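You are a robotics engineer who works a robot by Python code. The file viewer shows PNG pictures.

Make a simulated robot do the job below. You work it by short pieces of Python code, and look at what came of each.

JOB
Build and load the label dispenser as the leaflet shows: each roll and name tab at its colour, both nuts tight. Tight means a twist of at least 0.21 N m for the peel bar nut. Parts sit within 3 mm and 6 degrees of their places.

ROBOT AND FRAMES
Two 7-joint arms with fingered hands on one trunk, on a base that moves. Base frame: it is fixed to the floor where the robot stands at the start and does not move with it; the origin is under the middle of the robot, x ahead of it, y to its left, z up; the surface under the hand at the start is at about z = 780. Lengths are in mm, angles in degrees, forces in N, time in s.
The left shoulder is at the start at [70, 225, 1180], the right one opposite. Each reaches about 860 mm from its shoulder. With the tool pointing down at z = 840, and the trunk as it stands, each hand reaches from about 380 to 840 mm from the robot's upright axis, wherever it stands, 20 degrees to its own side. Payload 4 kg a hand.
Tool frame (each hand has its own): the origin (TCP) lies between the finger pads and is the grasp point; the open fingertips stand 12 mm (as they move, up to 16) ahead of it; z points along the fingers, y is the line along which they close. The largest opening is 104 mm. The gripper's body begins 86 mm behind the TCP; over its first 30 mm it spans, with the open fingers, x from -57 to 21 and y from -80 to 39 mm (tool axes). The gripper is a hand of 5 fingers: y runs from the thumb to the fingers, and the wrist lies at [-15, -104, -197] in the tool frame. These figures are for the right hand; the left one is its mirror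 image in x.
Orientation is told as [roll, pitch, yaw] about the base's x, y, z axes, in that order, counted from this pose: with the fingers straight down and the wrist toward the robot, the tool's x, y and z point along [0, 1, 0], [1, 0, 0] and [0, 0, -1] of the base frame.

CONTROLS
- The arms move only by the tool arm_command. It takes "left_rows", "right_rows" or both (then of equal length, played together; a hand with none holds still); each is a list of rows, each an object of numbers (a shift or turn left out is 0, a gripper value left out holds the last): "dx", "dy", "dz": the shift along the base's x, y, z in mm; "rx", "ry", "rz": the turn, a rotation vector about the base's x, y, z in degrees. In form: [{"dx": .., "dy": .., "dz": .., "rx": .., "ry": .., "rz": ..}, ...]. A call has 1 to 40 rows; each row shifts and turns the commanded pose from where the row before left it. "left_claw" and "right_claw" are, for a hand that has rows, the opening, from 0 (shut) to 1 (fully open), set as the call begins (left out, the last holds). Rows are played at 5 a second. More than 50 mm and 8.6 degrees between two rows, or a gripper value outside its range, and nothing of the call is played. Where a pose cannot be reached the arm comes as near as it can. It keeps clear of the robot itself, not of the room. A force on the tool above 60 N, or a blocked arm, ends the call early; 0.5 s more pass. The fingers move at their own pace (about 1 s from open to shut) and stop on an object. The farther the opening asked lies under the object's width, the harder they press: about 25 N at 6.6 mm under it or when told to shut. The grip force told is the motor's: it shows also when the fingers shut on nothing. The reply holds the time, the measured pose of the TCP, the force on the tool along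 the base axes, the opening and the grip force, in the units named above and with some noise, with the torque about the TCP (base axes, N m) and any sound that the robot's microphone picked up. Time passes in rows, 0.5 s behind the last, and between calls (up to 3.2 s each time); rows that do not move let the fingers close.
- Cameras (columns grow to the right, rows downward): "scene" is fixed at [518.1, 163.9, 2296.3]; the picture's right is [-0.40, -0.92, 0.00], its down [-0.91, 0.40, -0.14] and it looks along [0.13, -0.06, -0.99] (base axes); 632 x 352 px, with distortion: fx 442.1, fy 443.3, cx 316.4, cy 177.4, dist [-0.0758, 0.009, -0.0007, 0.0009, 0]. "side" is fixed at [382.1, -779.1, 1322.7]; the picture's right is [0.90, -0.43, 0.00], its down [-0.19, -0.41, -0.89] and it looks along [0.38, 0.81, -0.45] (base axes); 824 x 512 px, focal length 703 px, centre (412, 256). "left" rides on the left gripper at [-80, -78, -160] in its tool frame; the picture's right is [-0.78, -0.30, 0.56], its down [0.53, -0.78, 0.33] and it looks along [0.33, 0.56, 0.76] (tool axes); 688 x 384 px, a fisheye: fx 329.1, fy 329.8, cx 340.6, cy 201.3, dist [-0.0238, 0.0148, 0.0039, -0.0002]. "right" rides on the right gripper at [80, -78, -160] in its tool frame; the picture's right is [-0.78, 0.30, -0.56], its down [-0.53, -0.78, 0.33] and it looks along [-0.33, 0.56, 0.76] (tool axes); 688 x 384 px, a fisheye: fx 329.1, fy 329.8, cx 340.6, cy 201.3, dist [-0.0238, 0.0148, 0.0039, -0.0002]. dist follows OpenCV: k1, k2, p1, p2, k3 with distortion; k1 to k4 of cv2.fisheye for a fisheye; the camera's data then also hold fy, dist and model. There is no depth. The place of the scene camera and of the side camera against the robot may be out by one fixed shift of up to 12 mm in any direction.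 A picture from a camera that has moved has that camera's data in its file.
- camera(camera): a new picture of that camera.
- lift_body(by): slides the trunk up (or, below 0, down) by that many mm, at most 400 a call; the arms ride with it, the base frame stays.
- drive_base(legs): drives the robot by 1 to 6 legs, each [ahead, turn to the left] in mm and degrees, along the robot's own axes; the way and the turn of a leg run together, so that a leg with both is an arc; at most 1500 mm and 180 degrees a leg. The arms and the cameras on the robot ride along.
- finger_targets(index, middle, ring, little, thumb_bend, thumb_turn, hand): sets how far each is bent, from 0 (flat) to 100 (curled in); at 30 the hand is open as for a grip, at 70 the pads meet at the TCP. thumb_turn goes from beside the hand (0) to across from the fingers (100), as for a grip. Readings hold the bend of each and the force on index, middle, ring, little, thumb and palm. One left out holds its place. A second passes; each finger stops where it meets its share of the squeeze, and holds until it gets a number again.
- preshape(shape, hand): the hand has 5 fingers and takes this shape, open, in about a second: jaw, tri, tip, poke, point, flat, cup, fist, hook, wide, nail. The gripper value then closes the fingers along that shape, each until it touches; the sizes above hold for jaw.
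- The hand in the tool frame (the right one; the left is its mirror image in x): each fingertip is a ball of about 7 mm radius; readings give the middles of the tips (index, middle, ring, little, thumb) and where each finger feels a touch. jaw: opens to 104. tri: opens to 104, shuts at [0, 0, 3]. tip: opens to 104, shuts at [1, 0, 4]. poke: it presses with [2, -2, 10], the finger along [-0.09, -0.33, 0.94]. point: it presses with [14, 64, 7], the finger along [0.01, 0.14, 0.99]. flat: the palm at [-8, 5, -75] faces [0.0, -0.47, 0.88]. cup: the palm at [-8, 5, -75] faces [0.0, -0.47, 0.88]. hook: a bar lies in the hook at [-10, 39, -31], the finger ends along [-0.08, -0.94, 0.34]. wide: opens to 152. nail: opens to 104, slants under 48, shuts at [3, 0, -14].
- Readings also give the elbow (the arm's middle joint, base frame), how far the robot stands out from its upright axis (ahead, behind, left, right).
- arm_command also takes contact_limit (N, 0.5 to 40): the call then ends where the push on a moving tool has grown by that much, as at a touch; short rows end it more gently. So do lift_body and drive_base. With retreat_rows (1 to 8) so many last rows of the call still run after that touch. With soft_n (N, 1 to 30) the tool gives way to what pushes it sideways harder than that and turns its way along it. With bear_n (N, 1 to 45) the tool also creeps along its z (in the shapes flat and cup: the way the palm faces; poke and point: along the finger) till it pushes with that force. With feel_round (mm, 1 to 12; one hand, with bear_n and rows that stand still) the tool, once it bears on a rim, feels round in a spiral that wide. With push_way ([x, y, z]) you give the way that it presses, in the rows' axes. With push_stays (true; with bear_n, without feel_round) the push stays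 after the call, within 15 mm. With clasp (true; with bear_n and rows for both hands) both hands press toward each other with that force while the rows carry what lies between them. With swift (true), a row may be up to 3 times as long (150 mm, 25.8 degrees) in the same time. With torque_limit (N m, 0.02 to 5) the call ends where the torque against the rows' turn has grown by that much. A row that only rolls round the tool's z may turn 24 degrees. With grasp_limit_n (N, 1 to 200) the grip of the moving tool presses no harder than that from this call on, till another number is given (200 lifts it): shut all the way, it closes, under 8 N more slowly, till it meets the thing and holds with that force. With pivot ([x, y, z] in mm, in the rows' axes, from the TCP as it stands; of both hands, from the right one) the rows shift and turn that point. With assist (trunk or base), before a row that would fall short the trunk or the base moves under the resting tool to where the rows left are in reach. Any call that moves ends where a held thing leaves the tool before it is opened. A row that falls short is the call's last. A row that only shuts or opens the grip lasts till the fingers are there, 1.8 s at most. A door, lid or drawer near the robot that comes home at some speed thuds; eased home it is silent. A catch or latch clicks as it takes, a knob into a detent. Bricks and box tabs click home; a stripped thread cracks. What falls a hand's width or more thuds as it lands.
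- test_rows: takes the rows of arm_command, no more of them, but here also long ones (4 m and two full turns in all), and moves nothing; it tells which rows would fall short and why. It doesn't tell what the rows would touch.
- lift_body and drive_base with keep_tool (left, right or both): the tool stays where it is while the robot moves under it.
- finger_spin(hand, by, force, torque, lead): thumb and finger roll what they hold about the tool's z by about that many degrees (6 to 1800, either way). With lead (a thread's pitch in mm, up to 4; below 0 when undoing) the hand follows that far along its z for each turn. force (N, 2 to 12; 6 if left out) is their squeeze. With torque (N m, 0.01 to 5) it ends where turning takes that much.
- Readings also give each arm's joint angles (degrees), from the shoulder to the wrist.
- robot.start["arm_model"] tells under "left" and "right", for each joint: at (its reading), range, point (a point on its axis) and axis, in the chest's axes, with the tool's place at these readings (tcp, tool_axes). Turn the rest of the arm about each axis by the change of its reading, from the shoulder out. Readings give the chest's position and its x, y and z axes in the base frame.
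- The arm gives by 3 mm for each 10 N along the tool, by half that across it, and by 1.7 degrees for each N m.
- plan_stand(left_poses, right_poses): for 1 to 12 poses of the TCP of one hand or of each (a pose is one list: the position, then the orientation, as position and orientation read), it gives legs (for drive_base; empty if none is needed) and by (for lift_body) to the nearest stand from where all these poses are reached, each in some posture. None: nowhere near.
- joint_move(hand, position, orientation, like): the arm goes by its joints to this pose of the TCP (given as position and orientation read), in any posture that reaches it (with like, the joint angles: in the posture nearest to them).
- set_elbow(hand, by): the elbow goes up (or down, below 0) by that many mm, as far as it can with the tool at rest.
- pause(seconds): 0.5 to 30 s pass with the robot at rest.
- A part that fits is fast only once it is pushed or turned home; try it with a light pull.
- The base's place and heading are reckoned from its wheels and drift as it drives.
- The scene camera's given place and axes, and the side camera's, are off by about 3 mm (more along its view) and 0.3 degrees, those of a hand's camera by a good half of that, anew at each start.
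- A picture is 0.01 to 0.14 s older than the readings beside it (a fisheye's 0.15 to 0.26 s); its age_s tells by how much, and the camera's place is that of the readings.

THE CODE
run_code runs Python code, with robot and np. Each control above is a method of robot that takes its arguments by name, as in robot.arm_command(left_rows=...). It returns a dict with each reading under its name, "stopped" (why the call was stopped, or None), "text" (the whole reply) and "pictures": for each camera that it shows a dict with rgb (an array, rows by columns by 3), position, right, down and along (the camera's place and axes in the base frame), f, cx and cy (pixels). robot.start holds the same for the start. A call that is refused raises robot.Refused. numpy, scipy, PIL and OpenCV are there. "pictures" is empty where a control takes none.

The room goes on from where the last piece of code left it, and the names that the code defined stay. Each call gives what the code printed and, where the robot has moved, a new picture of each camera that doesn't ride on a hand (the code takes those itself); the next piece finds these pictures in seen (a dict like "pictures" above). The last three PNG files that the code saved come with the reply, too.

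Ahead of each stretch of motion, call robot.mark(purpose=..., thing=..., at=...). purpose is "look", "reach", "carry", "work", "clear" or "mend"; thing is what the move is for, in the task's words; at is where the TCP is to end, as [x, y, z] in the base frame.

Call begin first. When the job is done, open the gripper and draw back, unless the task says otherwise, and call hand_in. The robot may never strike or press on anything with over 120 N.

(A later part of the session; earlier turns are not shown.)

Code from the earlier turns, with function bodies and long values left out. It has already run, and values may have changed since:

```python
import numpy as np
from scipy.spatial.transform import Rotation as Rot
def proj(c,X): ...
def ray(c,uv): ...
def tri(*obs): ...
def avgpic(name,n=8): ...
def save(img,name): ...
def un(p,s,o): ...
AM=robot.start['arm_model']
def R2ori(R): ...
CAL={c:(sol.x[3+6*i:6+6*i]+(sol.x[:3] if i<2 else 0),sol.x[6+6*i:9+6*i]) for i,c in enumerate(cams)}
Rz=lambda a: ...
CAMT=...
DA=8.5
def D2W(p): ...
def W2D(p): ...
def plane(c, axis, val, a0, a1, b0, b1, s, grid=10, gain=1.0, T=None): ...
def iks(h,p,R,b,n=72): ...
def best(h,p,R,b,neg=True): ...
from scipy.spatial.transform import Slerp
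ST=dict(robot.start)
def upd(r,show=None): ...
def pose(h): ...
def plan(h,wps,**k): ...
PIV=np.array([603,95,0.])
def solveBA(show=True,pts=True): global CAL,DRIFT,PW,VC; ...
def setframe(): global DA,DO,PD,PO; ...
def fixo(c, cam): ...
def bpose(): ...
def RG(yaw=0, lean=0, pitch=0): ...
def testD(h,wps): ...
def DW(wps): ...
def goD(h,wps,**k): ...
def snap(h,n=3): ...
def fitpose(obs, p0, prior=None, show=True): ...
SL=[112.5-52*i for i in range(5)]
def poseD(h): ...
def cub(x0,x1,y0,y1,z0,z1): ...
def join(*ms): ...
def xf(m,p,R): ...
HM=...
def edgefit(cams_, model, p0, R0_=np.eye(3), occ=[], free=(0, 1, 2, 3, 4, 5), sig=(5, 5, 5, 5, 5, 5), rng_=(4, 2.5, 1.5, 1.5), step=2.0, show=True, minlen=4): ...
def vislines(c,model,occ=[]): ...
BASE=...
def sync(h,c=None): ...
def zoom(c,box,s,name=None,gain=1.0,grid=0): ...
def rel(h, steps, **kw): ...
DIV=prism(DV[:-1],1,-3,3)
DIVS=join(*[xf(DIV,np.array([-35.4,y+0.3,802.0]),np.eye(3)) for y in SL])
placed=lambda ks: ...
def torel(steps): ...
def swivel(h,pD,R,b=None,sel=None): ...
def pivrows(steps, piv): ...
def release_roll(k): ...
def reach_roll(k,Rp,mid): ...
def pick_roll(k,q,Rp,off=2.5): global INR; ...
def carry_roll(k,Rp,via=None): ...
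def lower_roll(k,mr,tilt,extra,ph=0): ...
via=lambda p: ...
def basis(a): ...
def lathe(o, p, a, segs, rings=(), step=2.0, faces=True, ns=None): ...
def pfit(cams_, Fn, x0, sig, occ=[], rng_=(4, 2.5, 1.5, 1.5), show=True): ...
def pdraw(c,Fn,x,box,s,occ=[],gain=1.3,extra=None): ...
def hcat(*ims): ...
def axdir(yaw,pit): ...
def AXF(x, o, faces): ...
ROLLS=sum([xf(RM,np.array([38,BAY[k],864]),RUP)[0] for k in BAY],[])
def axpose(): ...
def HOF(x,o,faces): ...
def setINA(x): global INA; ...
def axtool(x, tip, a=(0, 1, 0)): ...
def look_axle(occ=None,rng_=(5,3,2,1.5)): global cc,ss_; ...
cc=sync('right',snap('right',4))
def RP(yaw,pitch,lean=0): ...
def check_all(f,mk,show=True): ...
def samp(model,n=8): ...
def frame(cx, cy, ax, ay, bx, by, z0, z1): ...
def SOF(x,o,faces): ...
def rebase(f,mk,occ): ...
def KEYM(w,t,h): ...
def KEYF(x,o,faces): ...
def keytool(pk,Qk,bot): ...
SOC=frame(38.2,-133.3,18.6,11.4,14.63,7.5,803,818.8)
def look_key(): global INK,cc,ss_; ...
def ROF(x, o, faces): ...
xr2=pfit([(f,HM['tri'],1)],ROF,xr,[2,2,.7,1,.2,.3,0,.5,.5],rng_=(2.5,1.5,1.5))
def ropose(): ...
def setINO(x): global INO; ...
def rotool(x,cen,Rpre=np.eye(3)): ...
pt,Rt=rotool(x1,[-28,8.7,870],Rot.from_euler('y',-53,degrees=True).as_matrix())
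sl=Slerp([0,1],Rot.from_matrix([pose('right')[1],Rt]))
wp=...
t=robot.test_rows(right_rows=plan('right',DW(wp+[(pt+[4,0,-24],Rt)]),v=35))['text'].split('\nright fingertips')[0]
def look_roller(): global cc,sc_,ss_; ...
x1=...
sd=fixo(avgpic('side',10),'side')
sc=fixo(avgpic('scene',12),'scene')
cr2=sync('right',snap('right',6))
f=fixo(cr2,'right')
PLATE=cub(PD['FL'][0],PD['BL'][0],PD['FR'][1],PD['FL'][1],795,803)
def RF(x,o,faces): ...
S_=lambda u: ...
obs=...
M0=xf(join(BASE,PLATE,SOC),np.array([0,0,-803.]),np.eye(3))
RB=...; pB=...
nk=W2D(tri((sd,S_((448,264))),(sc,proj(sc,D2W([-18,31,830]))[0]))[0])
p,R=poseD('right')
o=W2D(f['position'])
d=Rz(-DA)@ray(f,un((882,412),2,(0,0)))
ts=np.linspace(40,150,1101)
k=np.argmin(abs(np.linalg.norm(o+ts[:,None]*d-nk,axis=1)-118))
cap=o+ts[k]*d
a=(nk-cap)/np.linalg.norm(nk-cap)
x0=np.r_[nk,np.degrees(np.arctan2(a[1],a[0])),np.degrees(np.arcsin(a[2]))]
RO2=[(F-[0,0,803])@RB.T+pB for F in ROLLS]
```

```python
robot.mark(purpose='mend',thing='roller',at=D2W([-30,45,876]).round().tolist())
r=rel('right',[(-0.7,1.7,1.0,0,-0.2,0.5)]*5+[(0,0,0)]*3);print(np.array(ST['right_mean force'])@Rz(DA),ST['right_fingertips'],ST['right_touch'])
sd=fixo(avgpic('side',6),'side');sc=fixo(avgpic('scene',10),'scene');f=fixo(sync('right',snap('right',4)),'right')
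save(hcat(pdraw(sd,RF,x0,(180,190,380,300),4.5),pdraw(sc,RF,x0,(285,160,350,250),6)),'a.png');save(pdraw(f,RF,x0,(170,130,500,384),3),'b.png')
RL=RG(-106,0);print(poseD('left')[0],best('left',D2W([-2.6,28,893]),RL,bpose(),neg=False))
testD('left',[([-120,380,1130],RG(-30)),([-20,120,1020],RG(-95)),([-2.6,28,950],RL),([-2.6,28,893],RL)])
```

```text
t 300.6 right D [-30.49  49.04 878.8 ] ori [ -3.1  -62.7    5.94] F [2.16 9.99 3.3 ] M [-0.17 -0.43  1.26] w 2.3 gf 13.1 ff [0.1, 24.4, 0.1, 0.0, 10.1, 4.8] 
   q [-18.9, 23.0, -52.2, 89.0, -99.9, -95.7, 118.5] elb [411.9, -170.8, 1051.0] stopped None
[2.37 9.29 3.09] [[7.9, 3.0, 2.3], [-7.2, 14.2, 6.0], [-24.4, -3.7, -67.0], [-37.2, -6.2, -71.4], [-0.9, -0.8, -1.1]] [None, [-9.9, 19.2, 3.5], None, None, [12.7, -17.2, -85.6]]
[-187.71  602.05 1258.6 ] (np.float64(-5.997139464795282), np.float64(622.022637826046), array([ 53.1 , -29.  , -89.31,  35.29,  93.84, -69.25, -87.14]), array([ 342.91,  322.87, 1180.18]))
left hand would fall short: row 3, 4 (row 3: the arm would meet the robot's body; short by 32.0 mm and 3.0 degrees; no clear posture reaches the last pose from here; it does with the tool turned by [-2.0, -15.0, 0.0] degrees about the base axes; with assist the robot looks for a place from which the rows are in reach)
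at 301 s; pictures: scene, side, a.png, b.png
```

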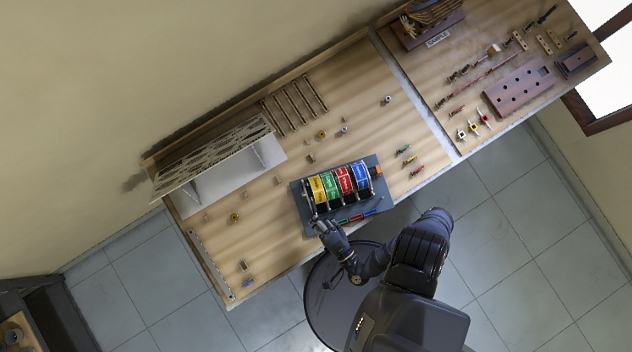

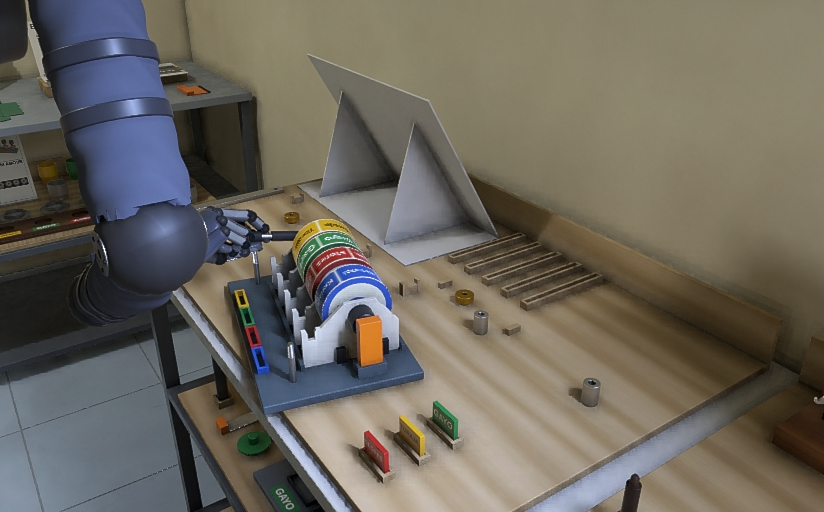

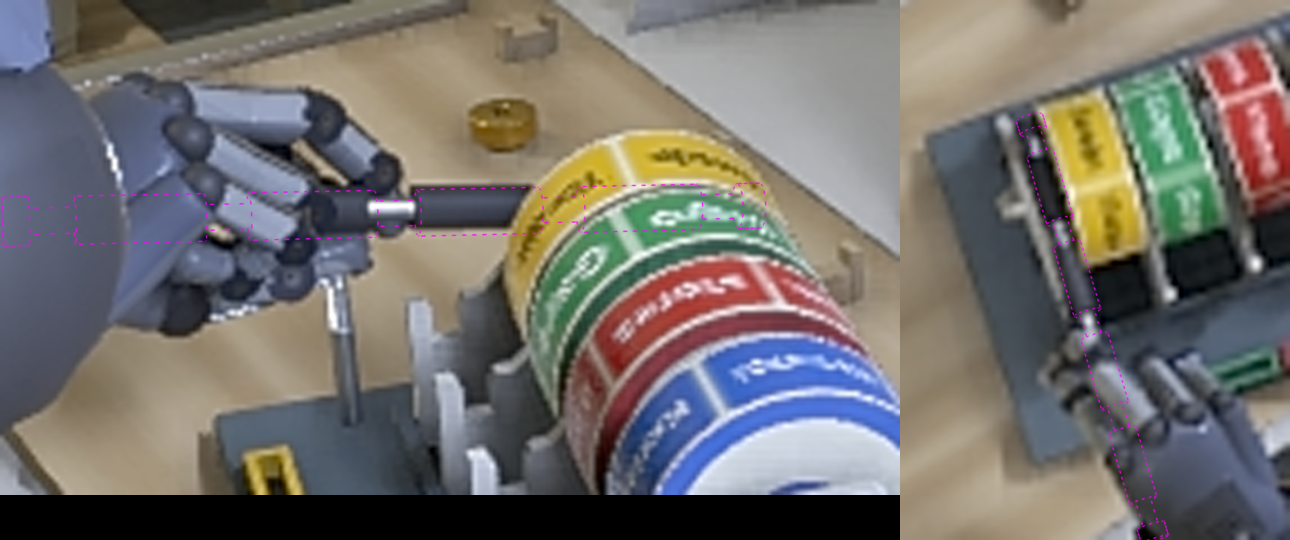

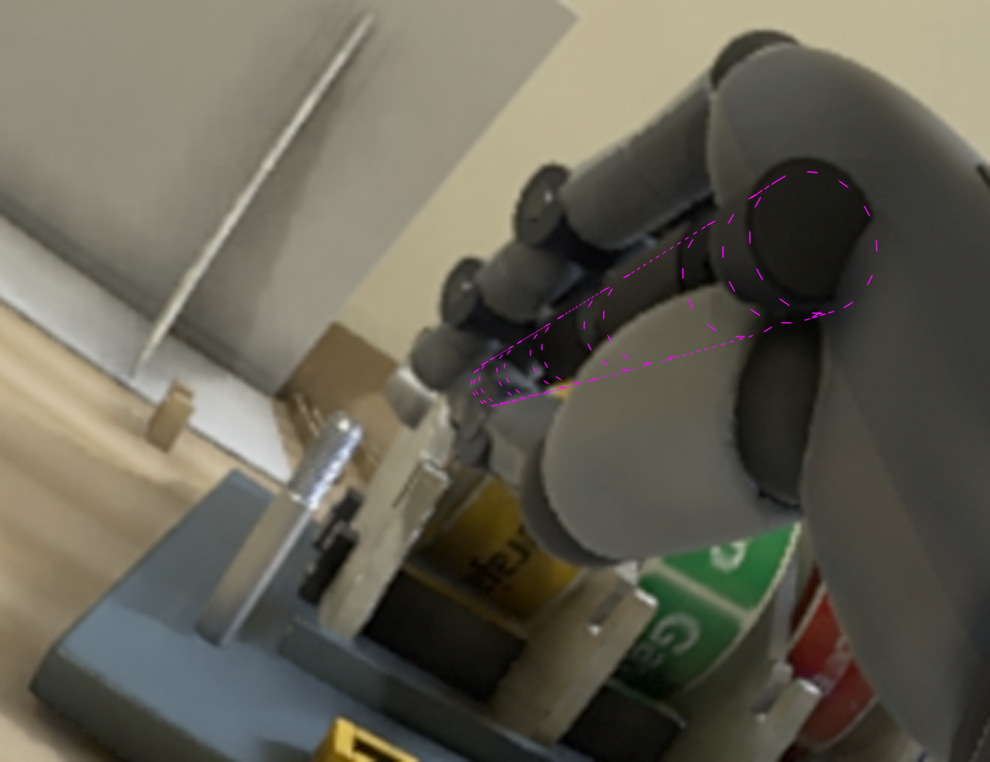

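```python
import inspect
sd=avgpic('side',4);sc=avgpic('scene',6);cr=avgpic('right',3);cl=avgpic('left',3)
from PIL import Image
Image.fromarray(sd['rgb']).resize((1648,1024),Image.LANCZOS).save('a.png')
Image.fromarray(sc['rgb']).resize((1896,1056),Image.LANCZOS).save('b.png')
Image.fromarray(np.vstack([cr['rgb'],cl['rgb']])).resize((1376,1536),Image.LANCZOS).save('c.png')
```

```text
at 301 s; pictures: a.png, b.png, c.png
```

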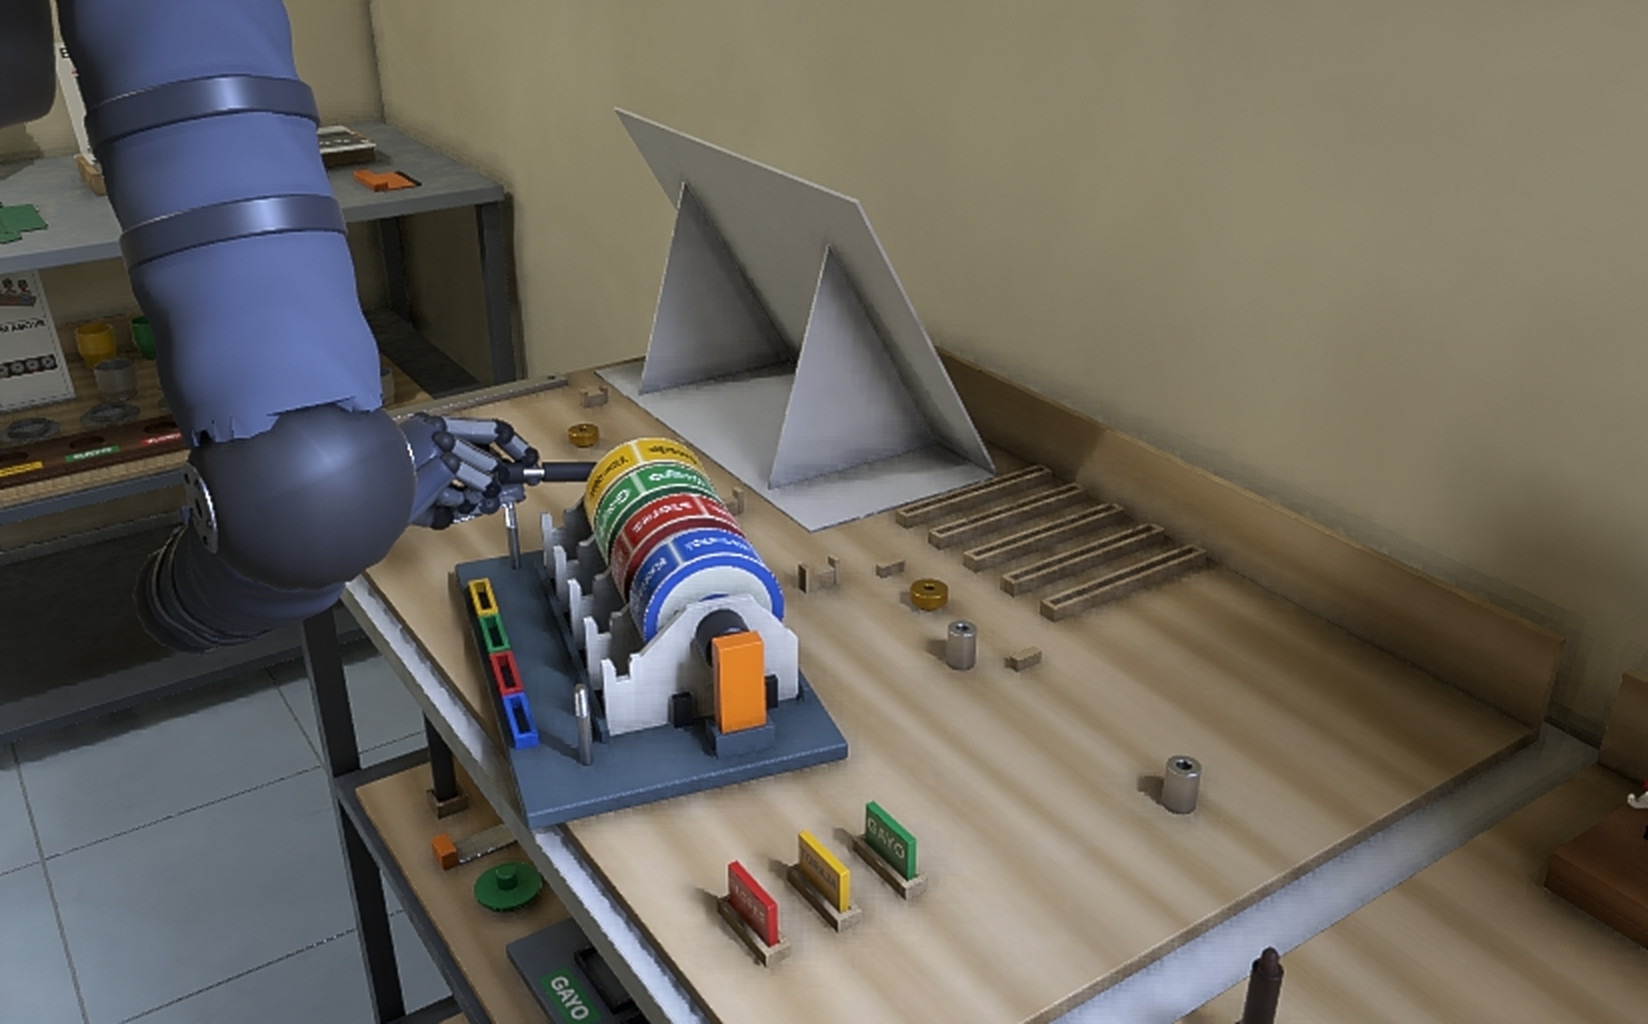

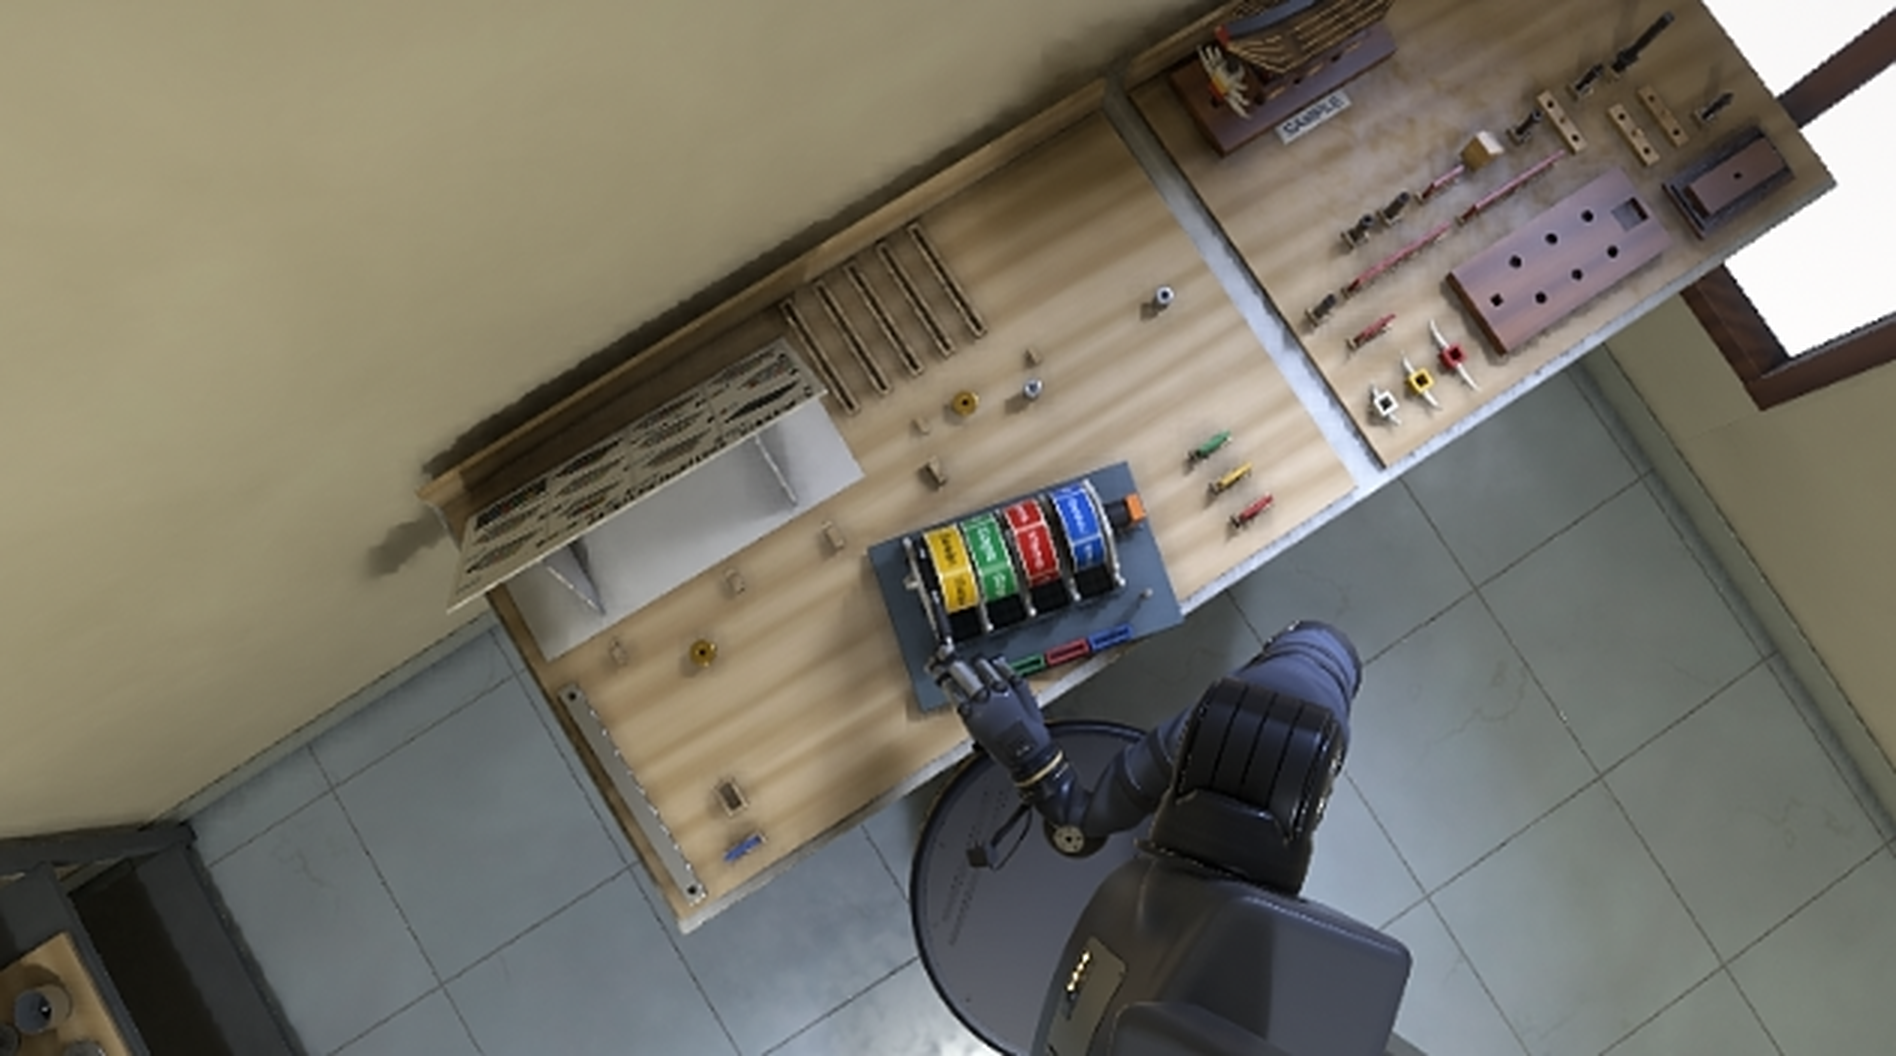

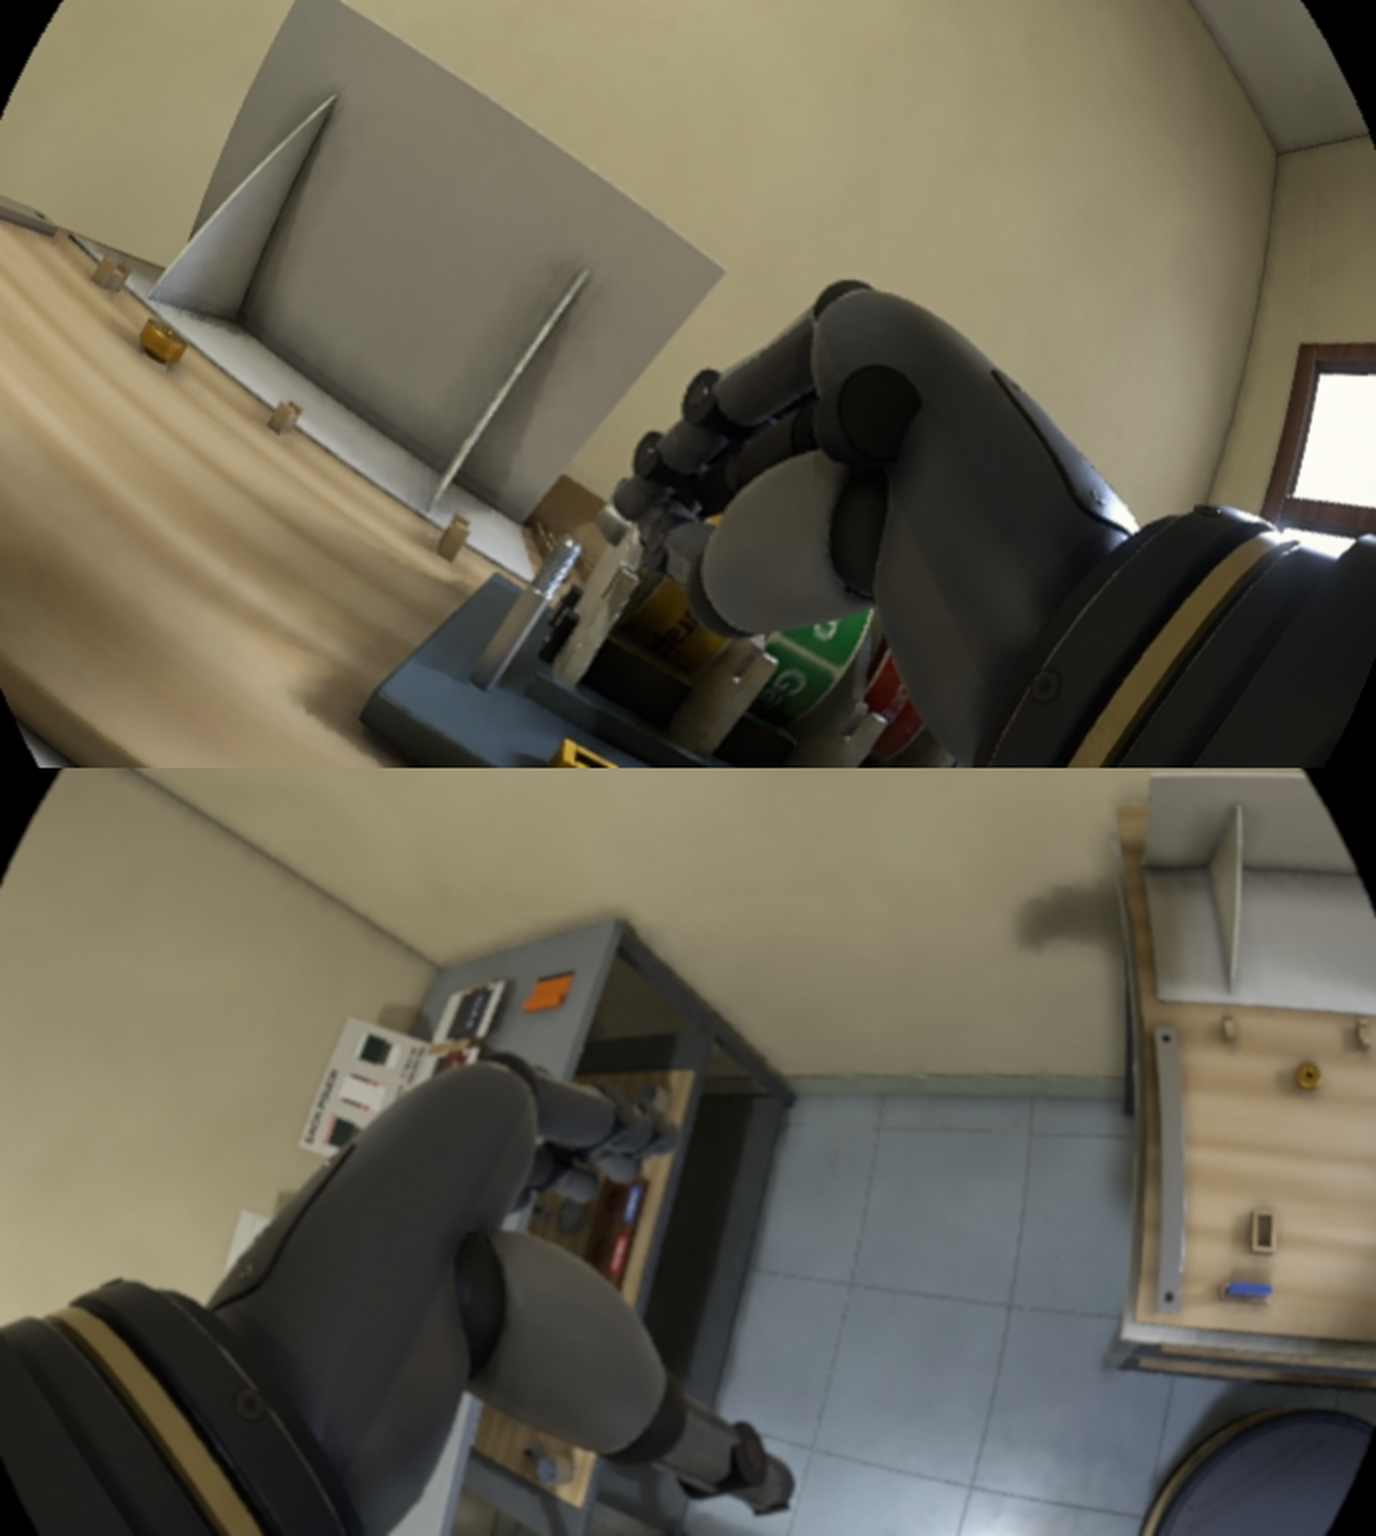

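```python
sd=avgpic('side',10);sc=avgpic('scene',16);cr=sync('right',avgpic('right',4))
sdf=fixo(sd,'side');scf=fixo(sc,'scene');crf=fixo(cr,'right')
save(hcat(zoom(sdf,(195,190,345,300),7,gain=1.4),zoom(scf,(290,165,370,260),8,gain=1.4)),'a.png')
save(hcat(pdraw(sdf,RF,x0,(195,190,345,300),7),pdraw(scf,RF,x0,(290,165,370,260),8)),'b.png')
save(hcat(zoom(crf,(260,130,460,340),4,gain=2),pdraw(crf,RF,x0,(260,130,460,340),4,gain=2)),'c.png')
p,R=poseD('right');print(p,R)
a=np.array([np.cos(np.radians(x0[3]))*np.cos(np.radians(x0[4])),np.sin(np.radians(x0[3]))*np.cos(np.radians(x0[4])),np.sin(np.radians(x0[4]))])
for s in range(-118,119,20): print(s,R.T@(x0[:3]+a*s-p),RB.T@(x0[:3]+a*s-pB)+[0,0,803.4])
print(DIV[0][0])
```

```text
[-33.8   50.38 876.12] [[-0.05  0.46  0.89]
 [ 1.    0.05  0.04]
 [-0.02  0.89 -0.46]]
-118 [  19.97  -17.15 -103.13] [-154.66  109.44  907.78]
-98 [ 13.54 -10.89 -85.26] [-134.86  108.68  905.1 ]
-78 [  7.11  -4.62 -67.39] [-115.05  107.92  902.42]
-58 [  0.68   1.65 -49.52] [-95.25 107.16 899.74]
-38 [ -5.75   7.92 -31.65] [-75.44 106.4  897.06]
-18 [-12.18  14.19 -13.78] [-55.64 105.65 894.38]
2 [-18.61  20.46   4.1 ] [-35.83 104.89 891.7 ]
22 [-25.04  26.73  21.97] [-16.03 104.13 889.02]
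42 [-31.47  33.    39.84] [  3.78 103.37 886.33]
62 [-37.9   39.27  57.71] [ 23.58 102.61 883.65]
82 [-44.33  45.54  75.58] [ 43.39 101.86 880.97]
102 [-50.76  51.81  93.45] [ 63.19 101.1  878.29]
[[  1.5  -3.    0. ]
 [  0.   -3.    1.5]
 [  0.   -3.   54. ]
 [  5.   -3.   54. ]
 [  7.   -3.   52. ]
 [  7.   -3.   40. ]
 [ 17.   -3.   40. ]
 [ 17.   -3.   52. ]
 [ 19.   -3.   54. ]
 [ 26.   -3.   54. ]
 [ 54.   -3.   82. ]
 [ 93.   -3.   82. ]
 [124.   -3.   45. ]
 [124.   -3.    1.5]
 [122.5  -3.    0. ]]
at 301 s; pictures: a.png, b.png, c.png
```

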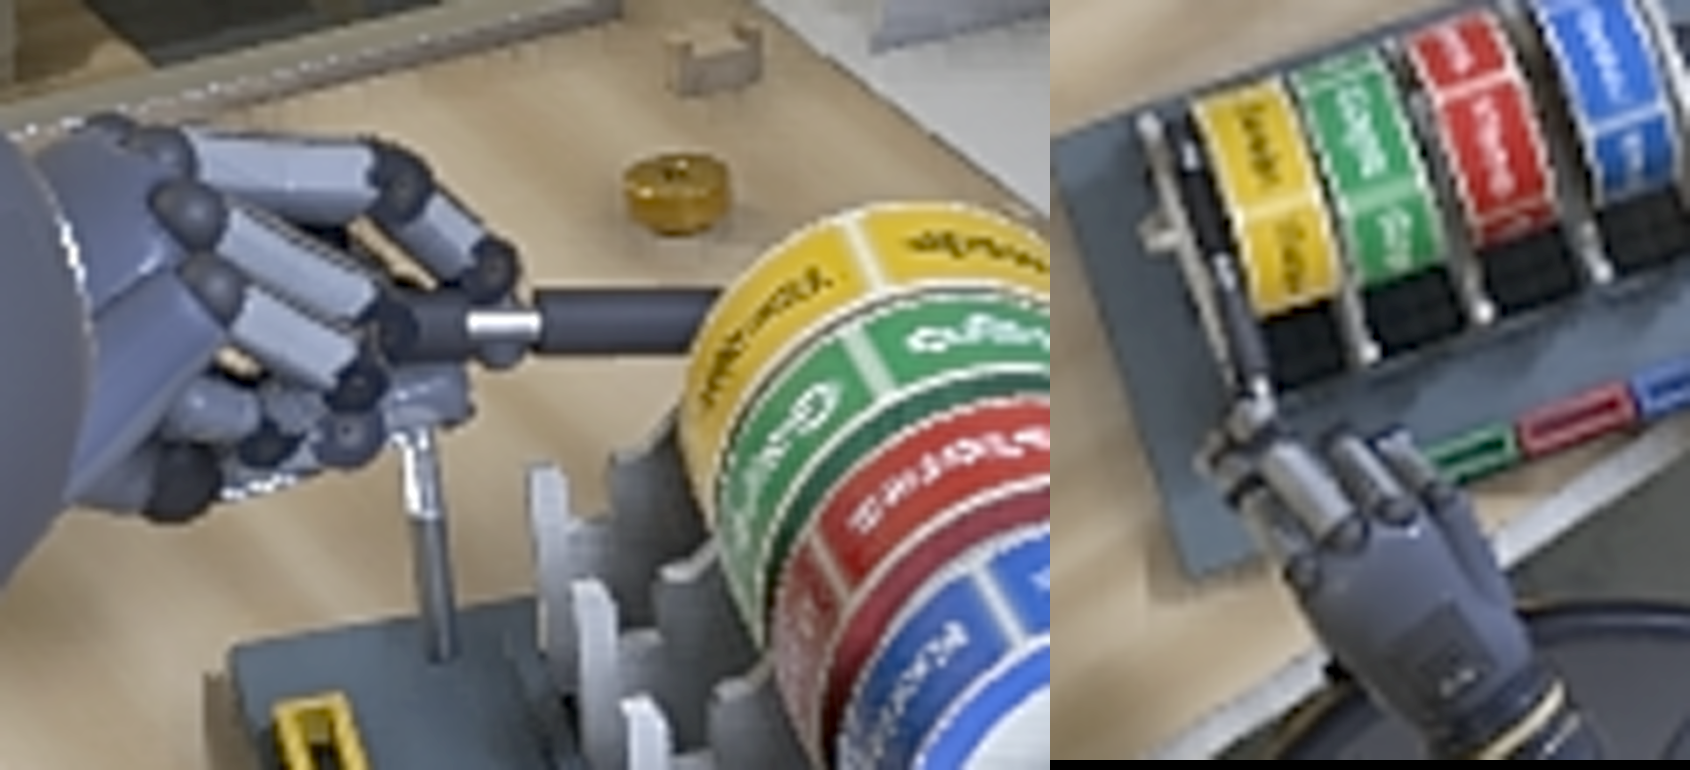

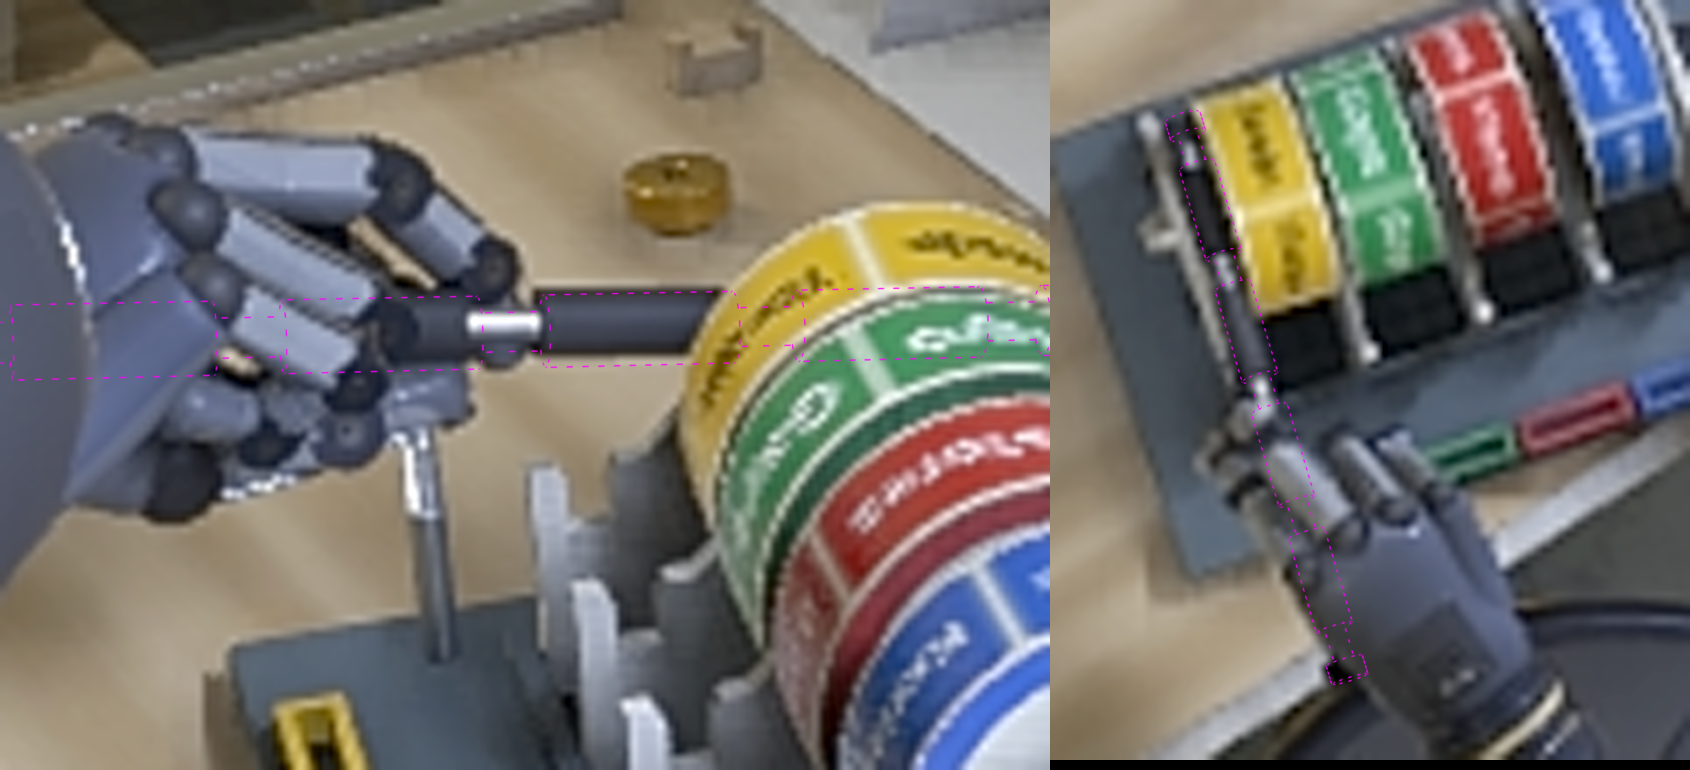

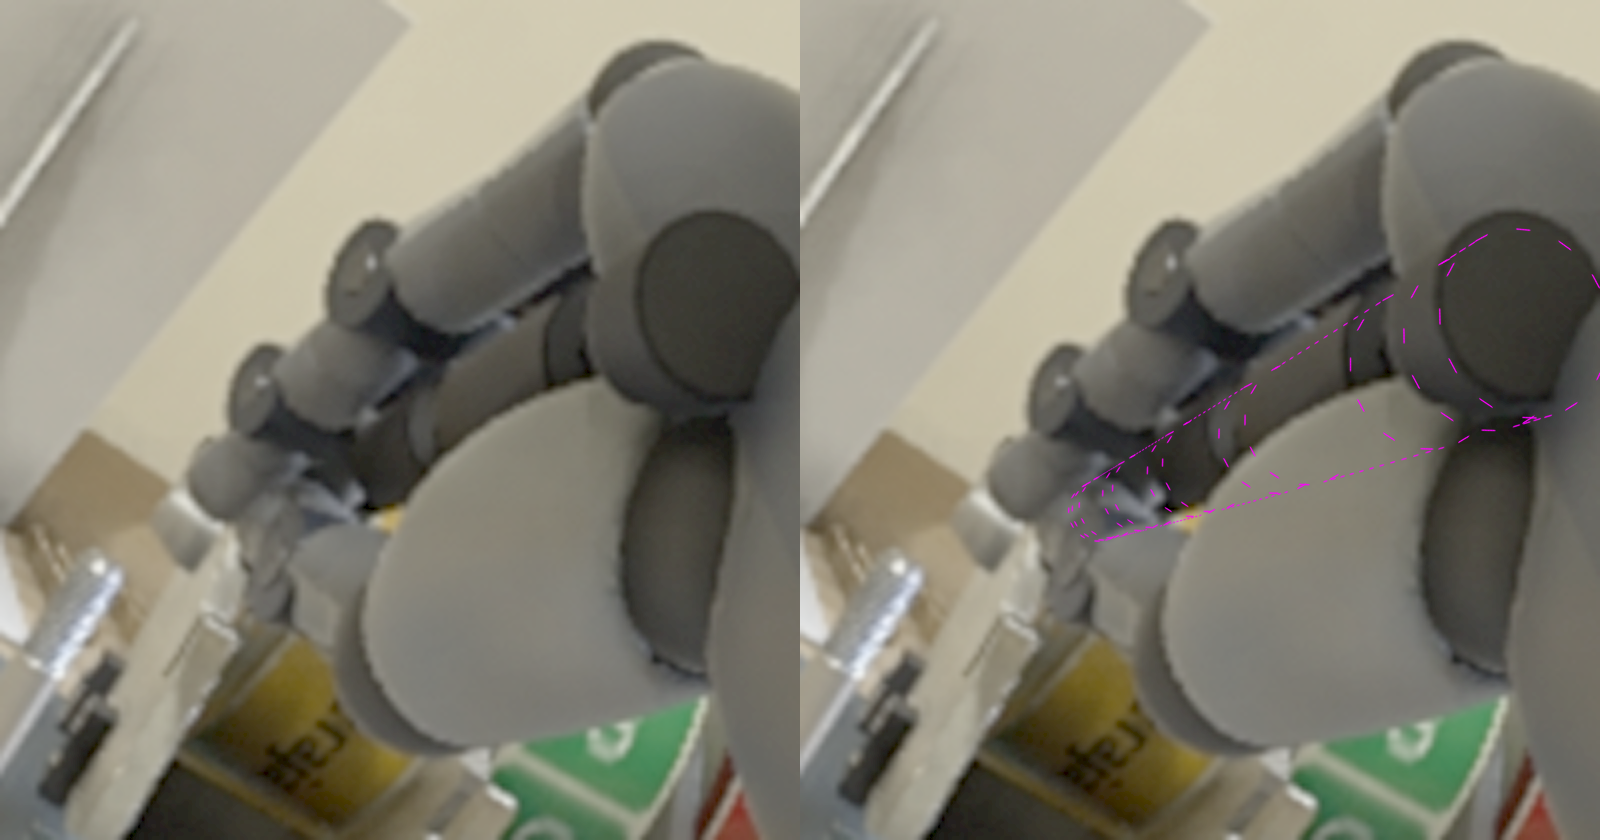

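```python
print(CAL, DRIFT, PIV, CAMT['left']['position'])
x1=pfit([(sdf,None,1),(scf,None,1),(crf,HM['tric'],0.0)],RF,x0,[2,2,2,1.5,1.5],occ=xf((ROLLS,[]),pB-RB@[0,0,803.4],RB)[0],rng_=(3,2,1.5))
def rax(x): return np.array([np.cos(np.radians(x[3]))*np.cos(np.radians(x[4])),np.sin(np.radians(x[3]))*np.cos(np.radians(x[4])),np.sin(np.radians(x[4]))])
def lgrip(x,s,phi,lam=0,zt=3.5):
    a=rax(x);l=np.cross([0,0,1],a);l/=np.linalg.norm(l);u=np.cross(a,l);f=np.radians(phi)
    z=-(u*np.cos(f)+l*np.sin(f));y=np.cross(z,a);R=np.c_[a,y,z]@Rot.from_euler('y',lam,degrees=True).as_matrix()
    return x[:3]+a*s-R[:,2]*zt,Rz(DA)@R
for phi in(15,30,45):
    p,R=lgrip(x0,18,phi);Rd=Rz(-DA)@R
    print('phi',phi,p,R2ori(Rd),'wrist',p+Rd@[15,-104,-197],best('left',D2W(p),R,bpose()))
    pl,Rl=poseD('left');mid=(pl+p)/2+[0,40,40];Rm=Slerp([0,1],Rot.from_matrix([Rz(DA)@Rl,R]))(.5).as_matrix()
    testD('left',[(mid,Rm),(p-Rd[:,2]*70,R),(p,R)])
```

```text
{'scene': array([-11.28,  -1.08,   9.87,  -0.23,   0.09,  -0.17]), 'side': array([-10.26,   0.05,  -0.59,  -0.13,  -0.07,  -0.19]), 'left': array([ 0.88, -1.09,  0.83, -0.16, -0.2 , -0.06]), 'right': array([ 1.73,  0.99, -0.72,  0.01,  0.19, -0.02])} [[ 0.01  0.01  0.    0.01]
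 [ 2.58 -2.26 -0.24 -0.65]] [603.  95.   0.] [ -80.  -78. -160.]
pfit [-23.02  36.62 893.57 -16.18  -6.62] n [86, 155, 4] mad 0.41
phi 15 [ -3.89  29.31 894.28] [  -7.28  -14.88 -104.05] wrist [  71.24  165.36 1054.58] (-99, np.float64(656.4981498595064), None, None)
left hand would fall short: row 2, 3 (row 2: the arm would meet the robot's body; short by 41.0 mm and 8.0 degrees; no clear posture reaches the last pose from here; it does with the base 100.0 mm ahead and 0.0 to the left and the trunk moved by -150.0; it does with the tool turned by [-3.0, -29.0, 8.0] degrees about the base axes; with assist the robot looks for a place from which the rows are in reach)
phi 30 [ -3.7   30.13 893.93] [  -8.11  -29.75 -101.88] wrist [  76.35  203.38 1009.81] (-99, np.float64(677.457947045318), None, None)
left hand would fall short: row 2, 3 (row 2: the arm would meet the robot's body; short by 46.0 mm and 9.0 degrees; the last pose is in reach with the trunk moved by -250.0 mm; with assist the robot looks for a place from which the rows are in reach)
phi 45 [ -3.57  30.85 893.38] [ -9.9  -44.57 -98.95] wrist [ 76.92 229.22 956.81] (-99, np.float64(704.0455953494009), None, None)
left hand would fall short: row 2, 3 (row 2: the arm would meet the robot's body; short by 62.0 mm and 12.0 degrees; the last pose is in reach with the trunk moved by -300.0 mm; with assist the robot looks for a place from which the rows are in reach)
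at 301 s; pictures: scene, side
```

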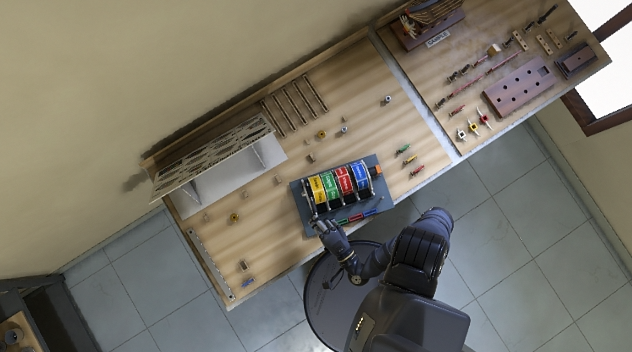

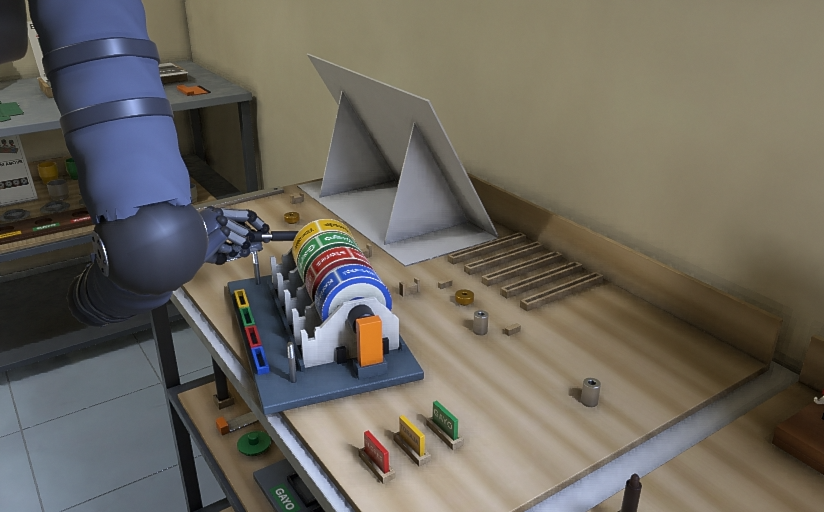

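```python
b0=bpose();print(b0)
pr,Rr=pose('right');q=np.array(ST['right_joint angles'])
rg=np.array(AM['right']['range'])
for dh in range(0,-46,-5):
    b=[b0[0],b0[1],b0[2]+dh,b0[3]];Q,d,El=iks('right',pr,Rr,b,n=360);Q=(Q+180)%360-180
    ok=(np.minimum(Q-rg[:,0],rg[:,1]-Q).min(1)>0);i=np.argmin(np.linalg.norm(Q-q,axis=1)+1e3*~ok);q=Q[i]
    print(dh,q.round(0),W2D(El[i]).round(0),ok[i])
TASK={'take':('left',*lgrip(x0,18,15)),'rolL':('left',[-24,26,846],RP(0,61)),'rolLup':('left',[-40,26,940],RP(0,40)),
 's1':('right',[178,-205,808],RG(0)),'s2':('right',[189,-396,808],RG(0)),'studL_R':('right',[-56,136,830],RP(0,20)),'studR':('right',[-56,-118,830],RG(0)),
 'bar':('left',[32,424,797],RG(-90)),'barP':('left',[-56,8,850],RP(0,10)),'nL':('left',[123,274,800],RG(0)),'nLp':('left',[-56,136,850],RG(0)),'nR':('right',[207,-132,800],RG(0)),
 'tabR':('right',[-85,-360,815],RG(0)),'tabYp':('right',[-87,86,825],RG(0)),'tabB':('left',[-87,350,815],RG(0)),'tabBp':('left',[-87,-70,825],RG(0))}
for hd in(20,10,0,-10):
  for z in(1348,):
    b=[b0[0],b0[1],DA+hd,z];print('heading',hd,z)
    for k,(h,p,R) in TASK.items():
        m,d,Q,E=best(h,D2W(p),R,b);print('  ',k,h,round(m),round(d),None if Q is None else Q.round(0))
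```

```text
[175.8, 77.6, np.float64(46.55187925606574), 1347.3]
0 [ -19.   23.  -53.   88. -100.  -96.  119.] [-234. -232. 1049.] True
-5 [ -16.   22.  -54.   87. -101.  -92.  118.] [-252. -237. 1044.] True
-10 [ -14.   21.  -56.   86. -103.  -89.  118.] [-271. -240. 1039.] True
-15 [ -12.   19.  -58.   85. -104.  -85.  118.] [-289. -241. 1035.] True
-20 [ -10.   18.  -60.   84. -105.  -82.  118.] [-308. -240. 1031.] True
-25 [  -7.   16.  -62.   82. -106.  -79.  118.] [-322. -239. 1027.] True
-30 [  -5.   15.  -65.   80. -106.  -76.  118.] [-337. -236. 1024.] True
-35 [  -3.   13.  -67.   79. -107.  -73.  118.] [-352. -233. 1022.] True
-40 [  -1.   11.  -70.   77. -108.  -70.  119.] [-366. -228. 1020.] True
-45 [   0.    9.  -72.   75. -109.  -68.  120.] [-380. -222. 1019.] True
heading 20 1348
   take left 19 598 [ 57.  -4. -92.  50. 120. -64. -87.]
   rolL left 20 584 [ 11.  -3. -89.  56. -99. -72. 126.]
   rolLup left 30 446 [ 18.   7. -91.  99. -58. -73.  84.]
   s1 right 59 501 [ 35.  64. -80.  85.  13. -34.  89.]
   s2 right 60 570 [ 33.  71. -84.  62.  48.  -3.  56.]
   studL_R right 34 456 [ -2.  11. -61.  96. -54. -80.  88.]
   studR right 30 343 [  35.   63. -108.  122.  -14.  -73.  122.]
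   bar left -99 648 None
   barP left 24 479 [ 22.   1. -88.  90. -23. -75.  75.]
   nL left 37 575 [ 52.  14. -92.  60.  27. -36.  57.]
   nLp left 41 429 [ 27.  18. -80. 103.  -3. -72.  64.]
   nR right 65 521 [ 37.  52. -76.  79.  17. -40.  82.]
   tabR right 26 420 [-40.   3.  47. 105.  51. -47. -35.]
   tabYp right 34 399 [ -9.  15. -49. 110. -32. -81.  73.]
   tabB left 40 424 [ -9.  18. -17. 104.  14. -52.   1.]
   tabBp left 11 529 [ 18. -12. -89.  76. -17. -76.  73.]
heading 10 1348
   take left 34 563 [ 57.  11. -90.  64. 119. -57. -81.]
   rolL left 25 572 [ 12.   2. -89.  61. -93. -79. 123.]
   rolLup left 35 429 [ 15.  12. -87. 103. -61. -78.  85.]
   s1 right 66 523 [ 39.  51. -76.  78.  21. -36.  71.]
   s2 right 54 584 [ 46.  60. -91.  56.  75.  -9.  23.]
   studL_R right 32 475 [  9.   9. -75.  92. -47. -82.  91.]
   studR right 30 358 [  48.   54. -116.  119.   -8.  -71.  117.]
   bar left 36 619 [  39.   28.  -40.   38.   85.  -79. -113.]
   barP left 30 459 [ 27.   7. -92.  96. -20. -82.  85.]
   nL left 51 543 [ 49.  28. -89.  72.  20. -39.  67.]
   nLp left 35 403 [ -1.  14. -47. 109. -16. -70.  42.]
   nR right 62 547 [ 47.  40. -85.  70.  21. -39.  76.]
   tabR right 38 417 [  5.  84. -80. 106. -40. -34. 134.]
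   tabYp right 35 420 [ -3.  12. -56. 105. -30. -80.  69.]
   tabB left 34 402 [-20.  15.  -3. 110.  15. -51.  -3.]
   tabBp left 17 510 [ 25.  -6. -91.  82. -12. -82.  84.]
heading 0 1348
   take left 48 529 [ 51.  25. -83.  76. 113. -54. -75.]
   rolL left 30 559 [  9.   7. -85.  66. -91. -85. 122.]
   rolLup left 37 412 [ -1.  14. -69. 107. -71. -71.  81.]
   s1 right 60 551 [ 48.  37. -85.  69.  26. -35.  64.]
   s2 right 44 604 [ 28.  23.   4.  46.  35. -43. -27.]
   studL_R right 27 493 [ 22.   4. -92.  87. -36. -85.  96.]
   studR right 30 378 [  51.   45. -114.  115.   -4.  -68.  108.]
   bar left 49 594 [  36.   49.  -63.   51.  114.  -65. -112.]
   barP left 34 438 [  9.  11. -71. 101. -32. -79.  74.]
   nL left 63 513 [ 39.  40. -77.  81.  15. -43.  69.]
   nLp left 30 378 [-16.   7. -29. 115. -21. -65.  33.]
   nR right 48 578 [ 52.  25. -89.  59.  27. -37.  67.]
   tabR right 39 423 [  41.   77. -107.  105.  -26.  -30.  116.]
   tabYp right 34 442 [  9.  11. -71. 100. -23. -81.  73.]
   tabB left 31 385 [-29.   9.  11. 113.  18. -49.  -8.]
   tabBp left 23 490 [ 27.   0. -91.  88. -10. -87.  91.]
heading -10 1348
   take left 58 495 [ 37.  36. -65.  86. 102. -56. -70.]
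   rolL left 32 547 [  -2.    9.  -66.   70. -102.  -81.  122.]
   rolLup left 33 395 [-17.  11. -51. 111. -81. -63.  81.]
   s1 right 46 582 [ 53.  23. -89.  57.  33. -33.  54.]
   s2 right 30 631 [ 42.  13.  -2.  28.  33. -38. -34.]
   studL_R right 22 511 [ 17.  -1. -89.  82. -41. -75.  88.]
   studR right 34 401 [  52.   36. -111.  110.    0.  -65.   99.]
   bar left 51 576 [  14.   57.  -39.   59.  112.  -64. -111.]
   barP left 35 416 [  1.  14. -60. 106. -37. -80.  74.]
   nL left 56 487 [  4.  34. -24.  88.  10. -48.  40.]
   nLp left 30 355 [-24.   8. -20. 120. -22. -64.  36.]
   nR right 32 611 [ 55.   9. -91.  43.  35. -32.  55.]
   tabR right 43 437 [ 40.  69. -97. 101.  -6. -27.  89.]
   tabYp right 30 463 [ 27.   7. -92.  95. -10. -82.  84.]
   tabB left 30 375 [-36.  62. -24. 116. -17. -41.  86.]
   tabBp left 28 468 [ 12.   5. -71.  94. -24. -87.  81.]
at 301 s; pictures: none, as the robot has not moved
```

```python
robot.mark(purpose='mend',thing='roller',at=[float(v) for v in pose('right')[0]])
c_before=sync('right',avgpic('right',4));P_before=poseD('right');sd_before=sd;sc_before=sc
r=upd(robot.drive_base(legs=[[0,-10]],keep_tool='right',contact_limit=7),'right');print(r['text'][:300]);print(ST['robot x, y, heading'],ST['chest position'],ST['right_touch'])
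c=sync('right',avgpic('right',4));print(P_before[0],poseD('right')[0],R2ori(P_before[1]),R2ori(poseD('right')[1]))
s2_=avgpic('side',6)
save(hcat(zoom(sd,(195,190,345,300),5,gain=1.4),zoom(s2_,(195,190,345,300),5,gain=1.4)),'a.png')
```

```text
t 302.9 right D [-32.57  46.13 882.4 ] ori [ -3.2  -63.9    7.84] F [3.72 3.06 1.  ] M [-0.05 -0.17  0.5 ] w 0.0 gf 12.4 ff [0.1, 13.4, 0.0, 0.1, 6.5, 3.7] 
   q [-17.9, 23.9, -53.9, 88.9, -101.8, -94.0, 119.0] elb [404.5, -181.5, 1050.4] stopped stopped in leg 1: the force on the tool changed by as much as was asked; the commanded pose now lies on the row's line, as far along as the tool got
time_s: 302.9
left_position: [364.9, 649.6, 1258.9]
left_orientation: [-0.2, 0.2, 42.7]
left_ft_force: [0.1, -0.2, -0.4]
left_moment: [0.01, -0.02, 0.0]
left_grip_width: 103.7
left_grip_force: 0.0
left_shape: jaw
left_bend: [30.0, 30.0, 30.0, 30.0, 30.0, 97.0]
left_finger forces: [0.1, 0.0, 0.0, 0.0
[177.0, 79.5, 44.1] [176.8, 75.1, 1347.4] [None, [-7.0, 15.4, -2.2], None, None, [12.4, -16.8, -84.9]]
[-33.8   50.38 876.12] [-33.22  46.01 881.59] [ -2.98 -62.73   5.8 ] [ -3.13 -63.87   7.81]
at 303 s; pictures: scene, side, a.png
```

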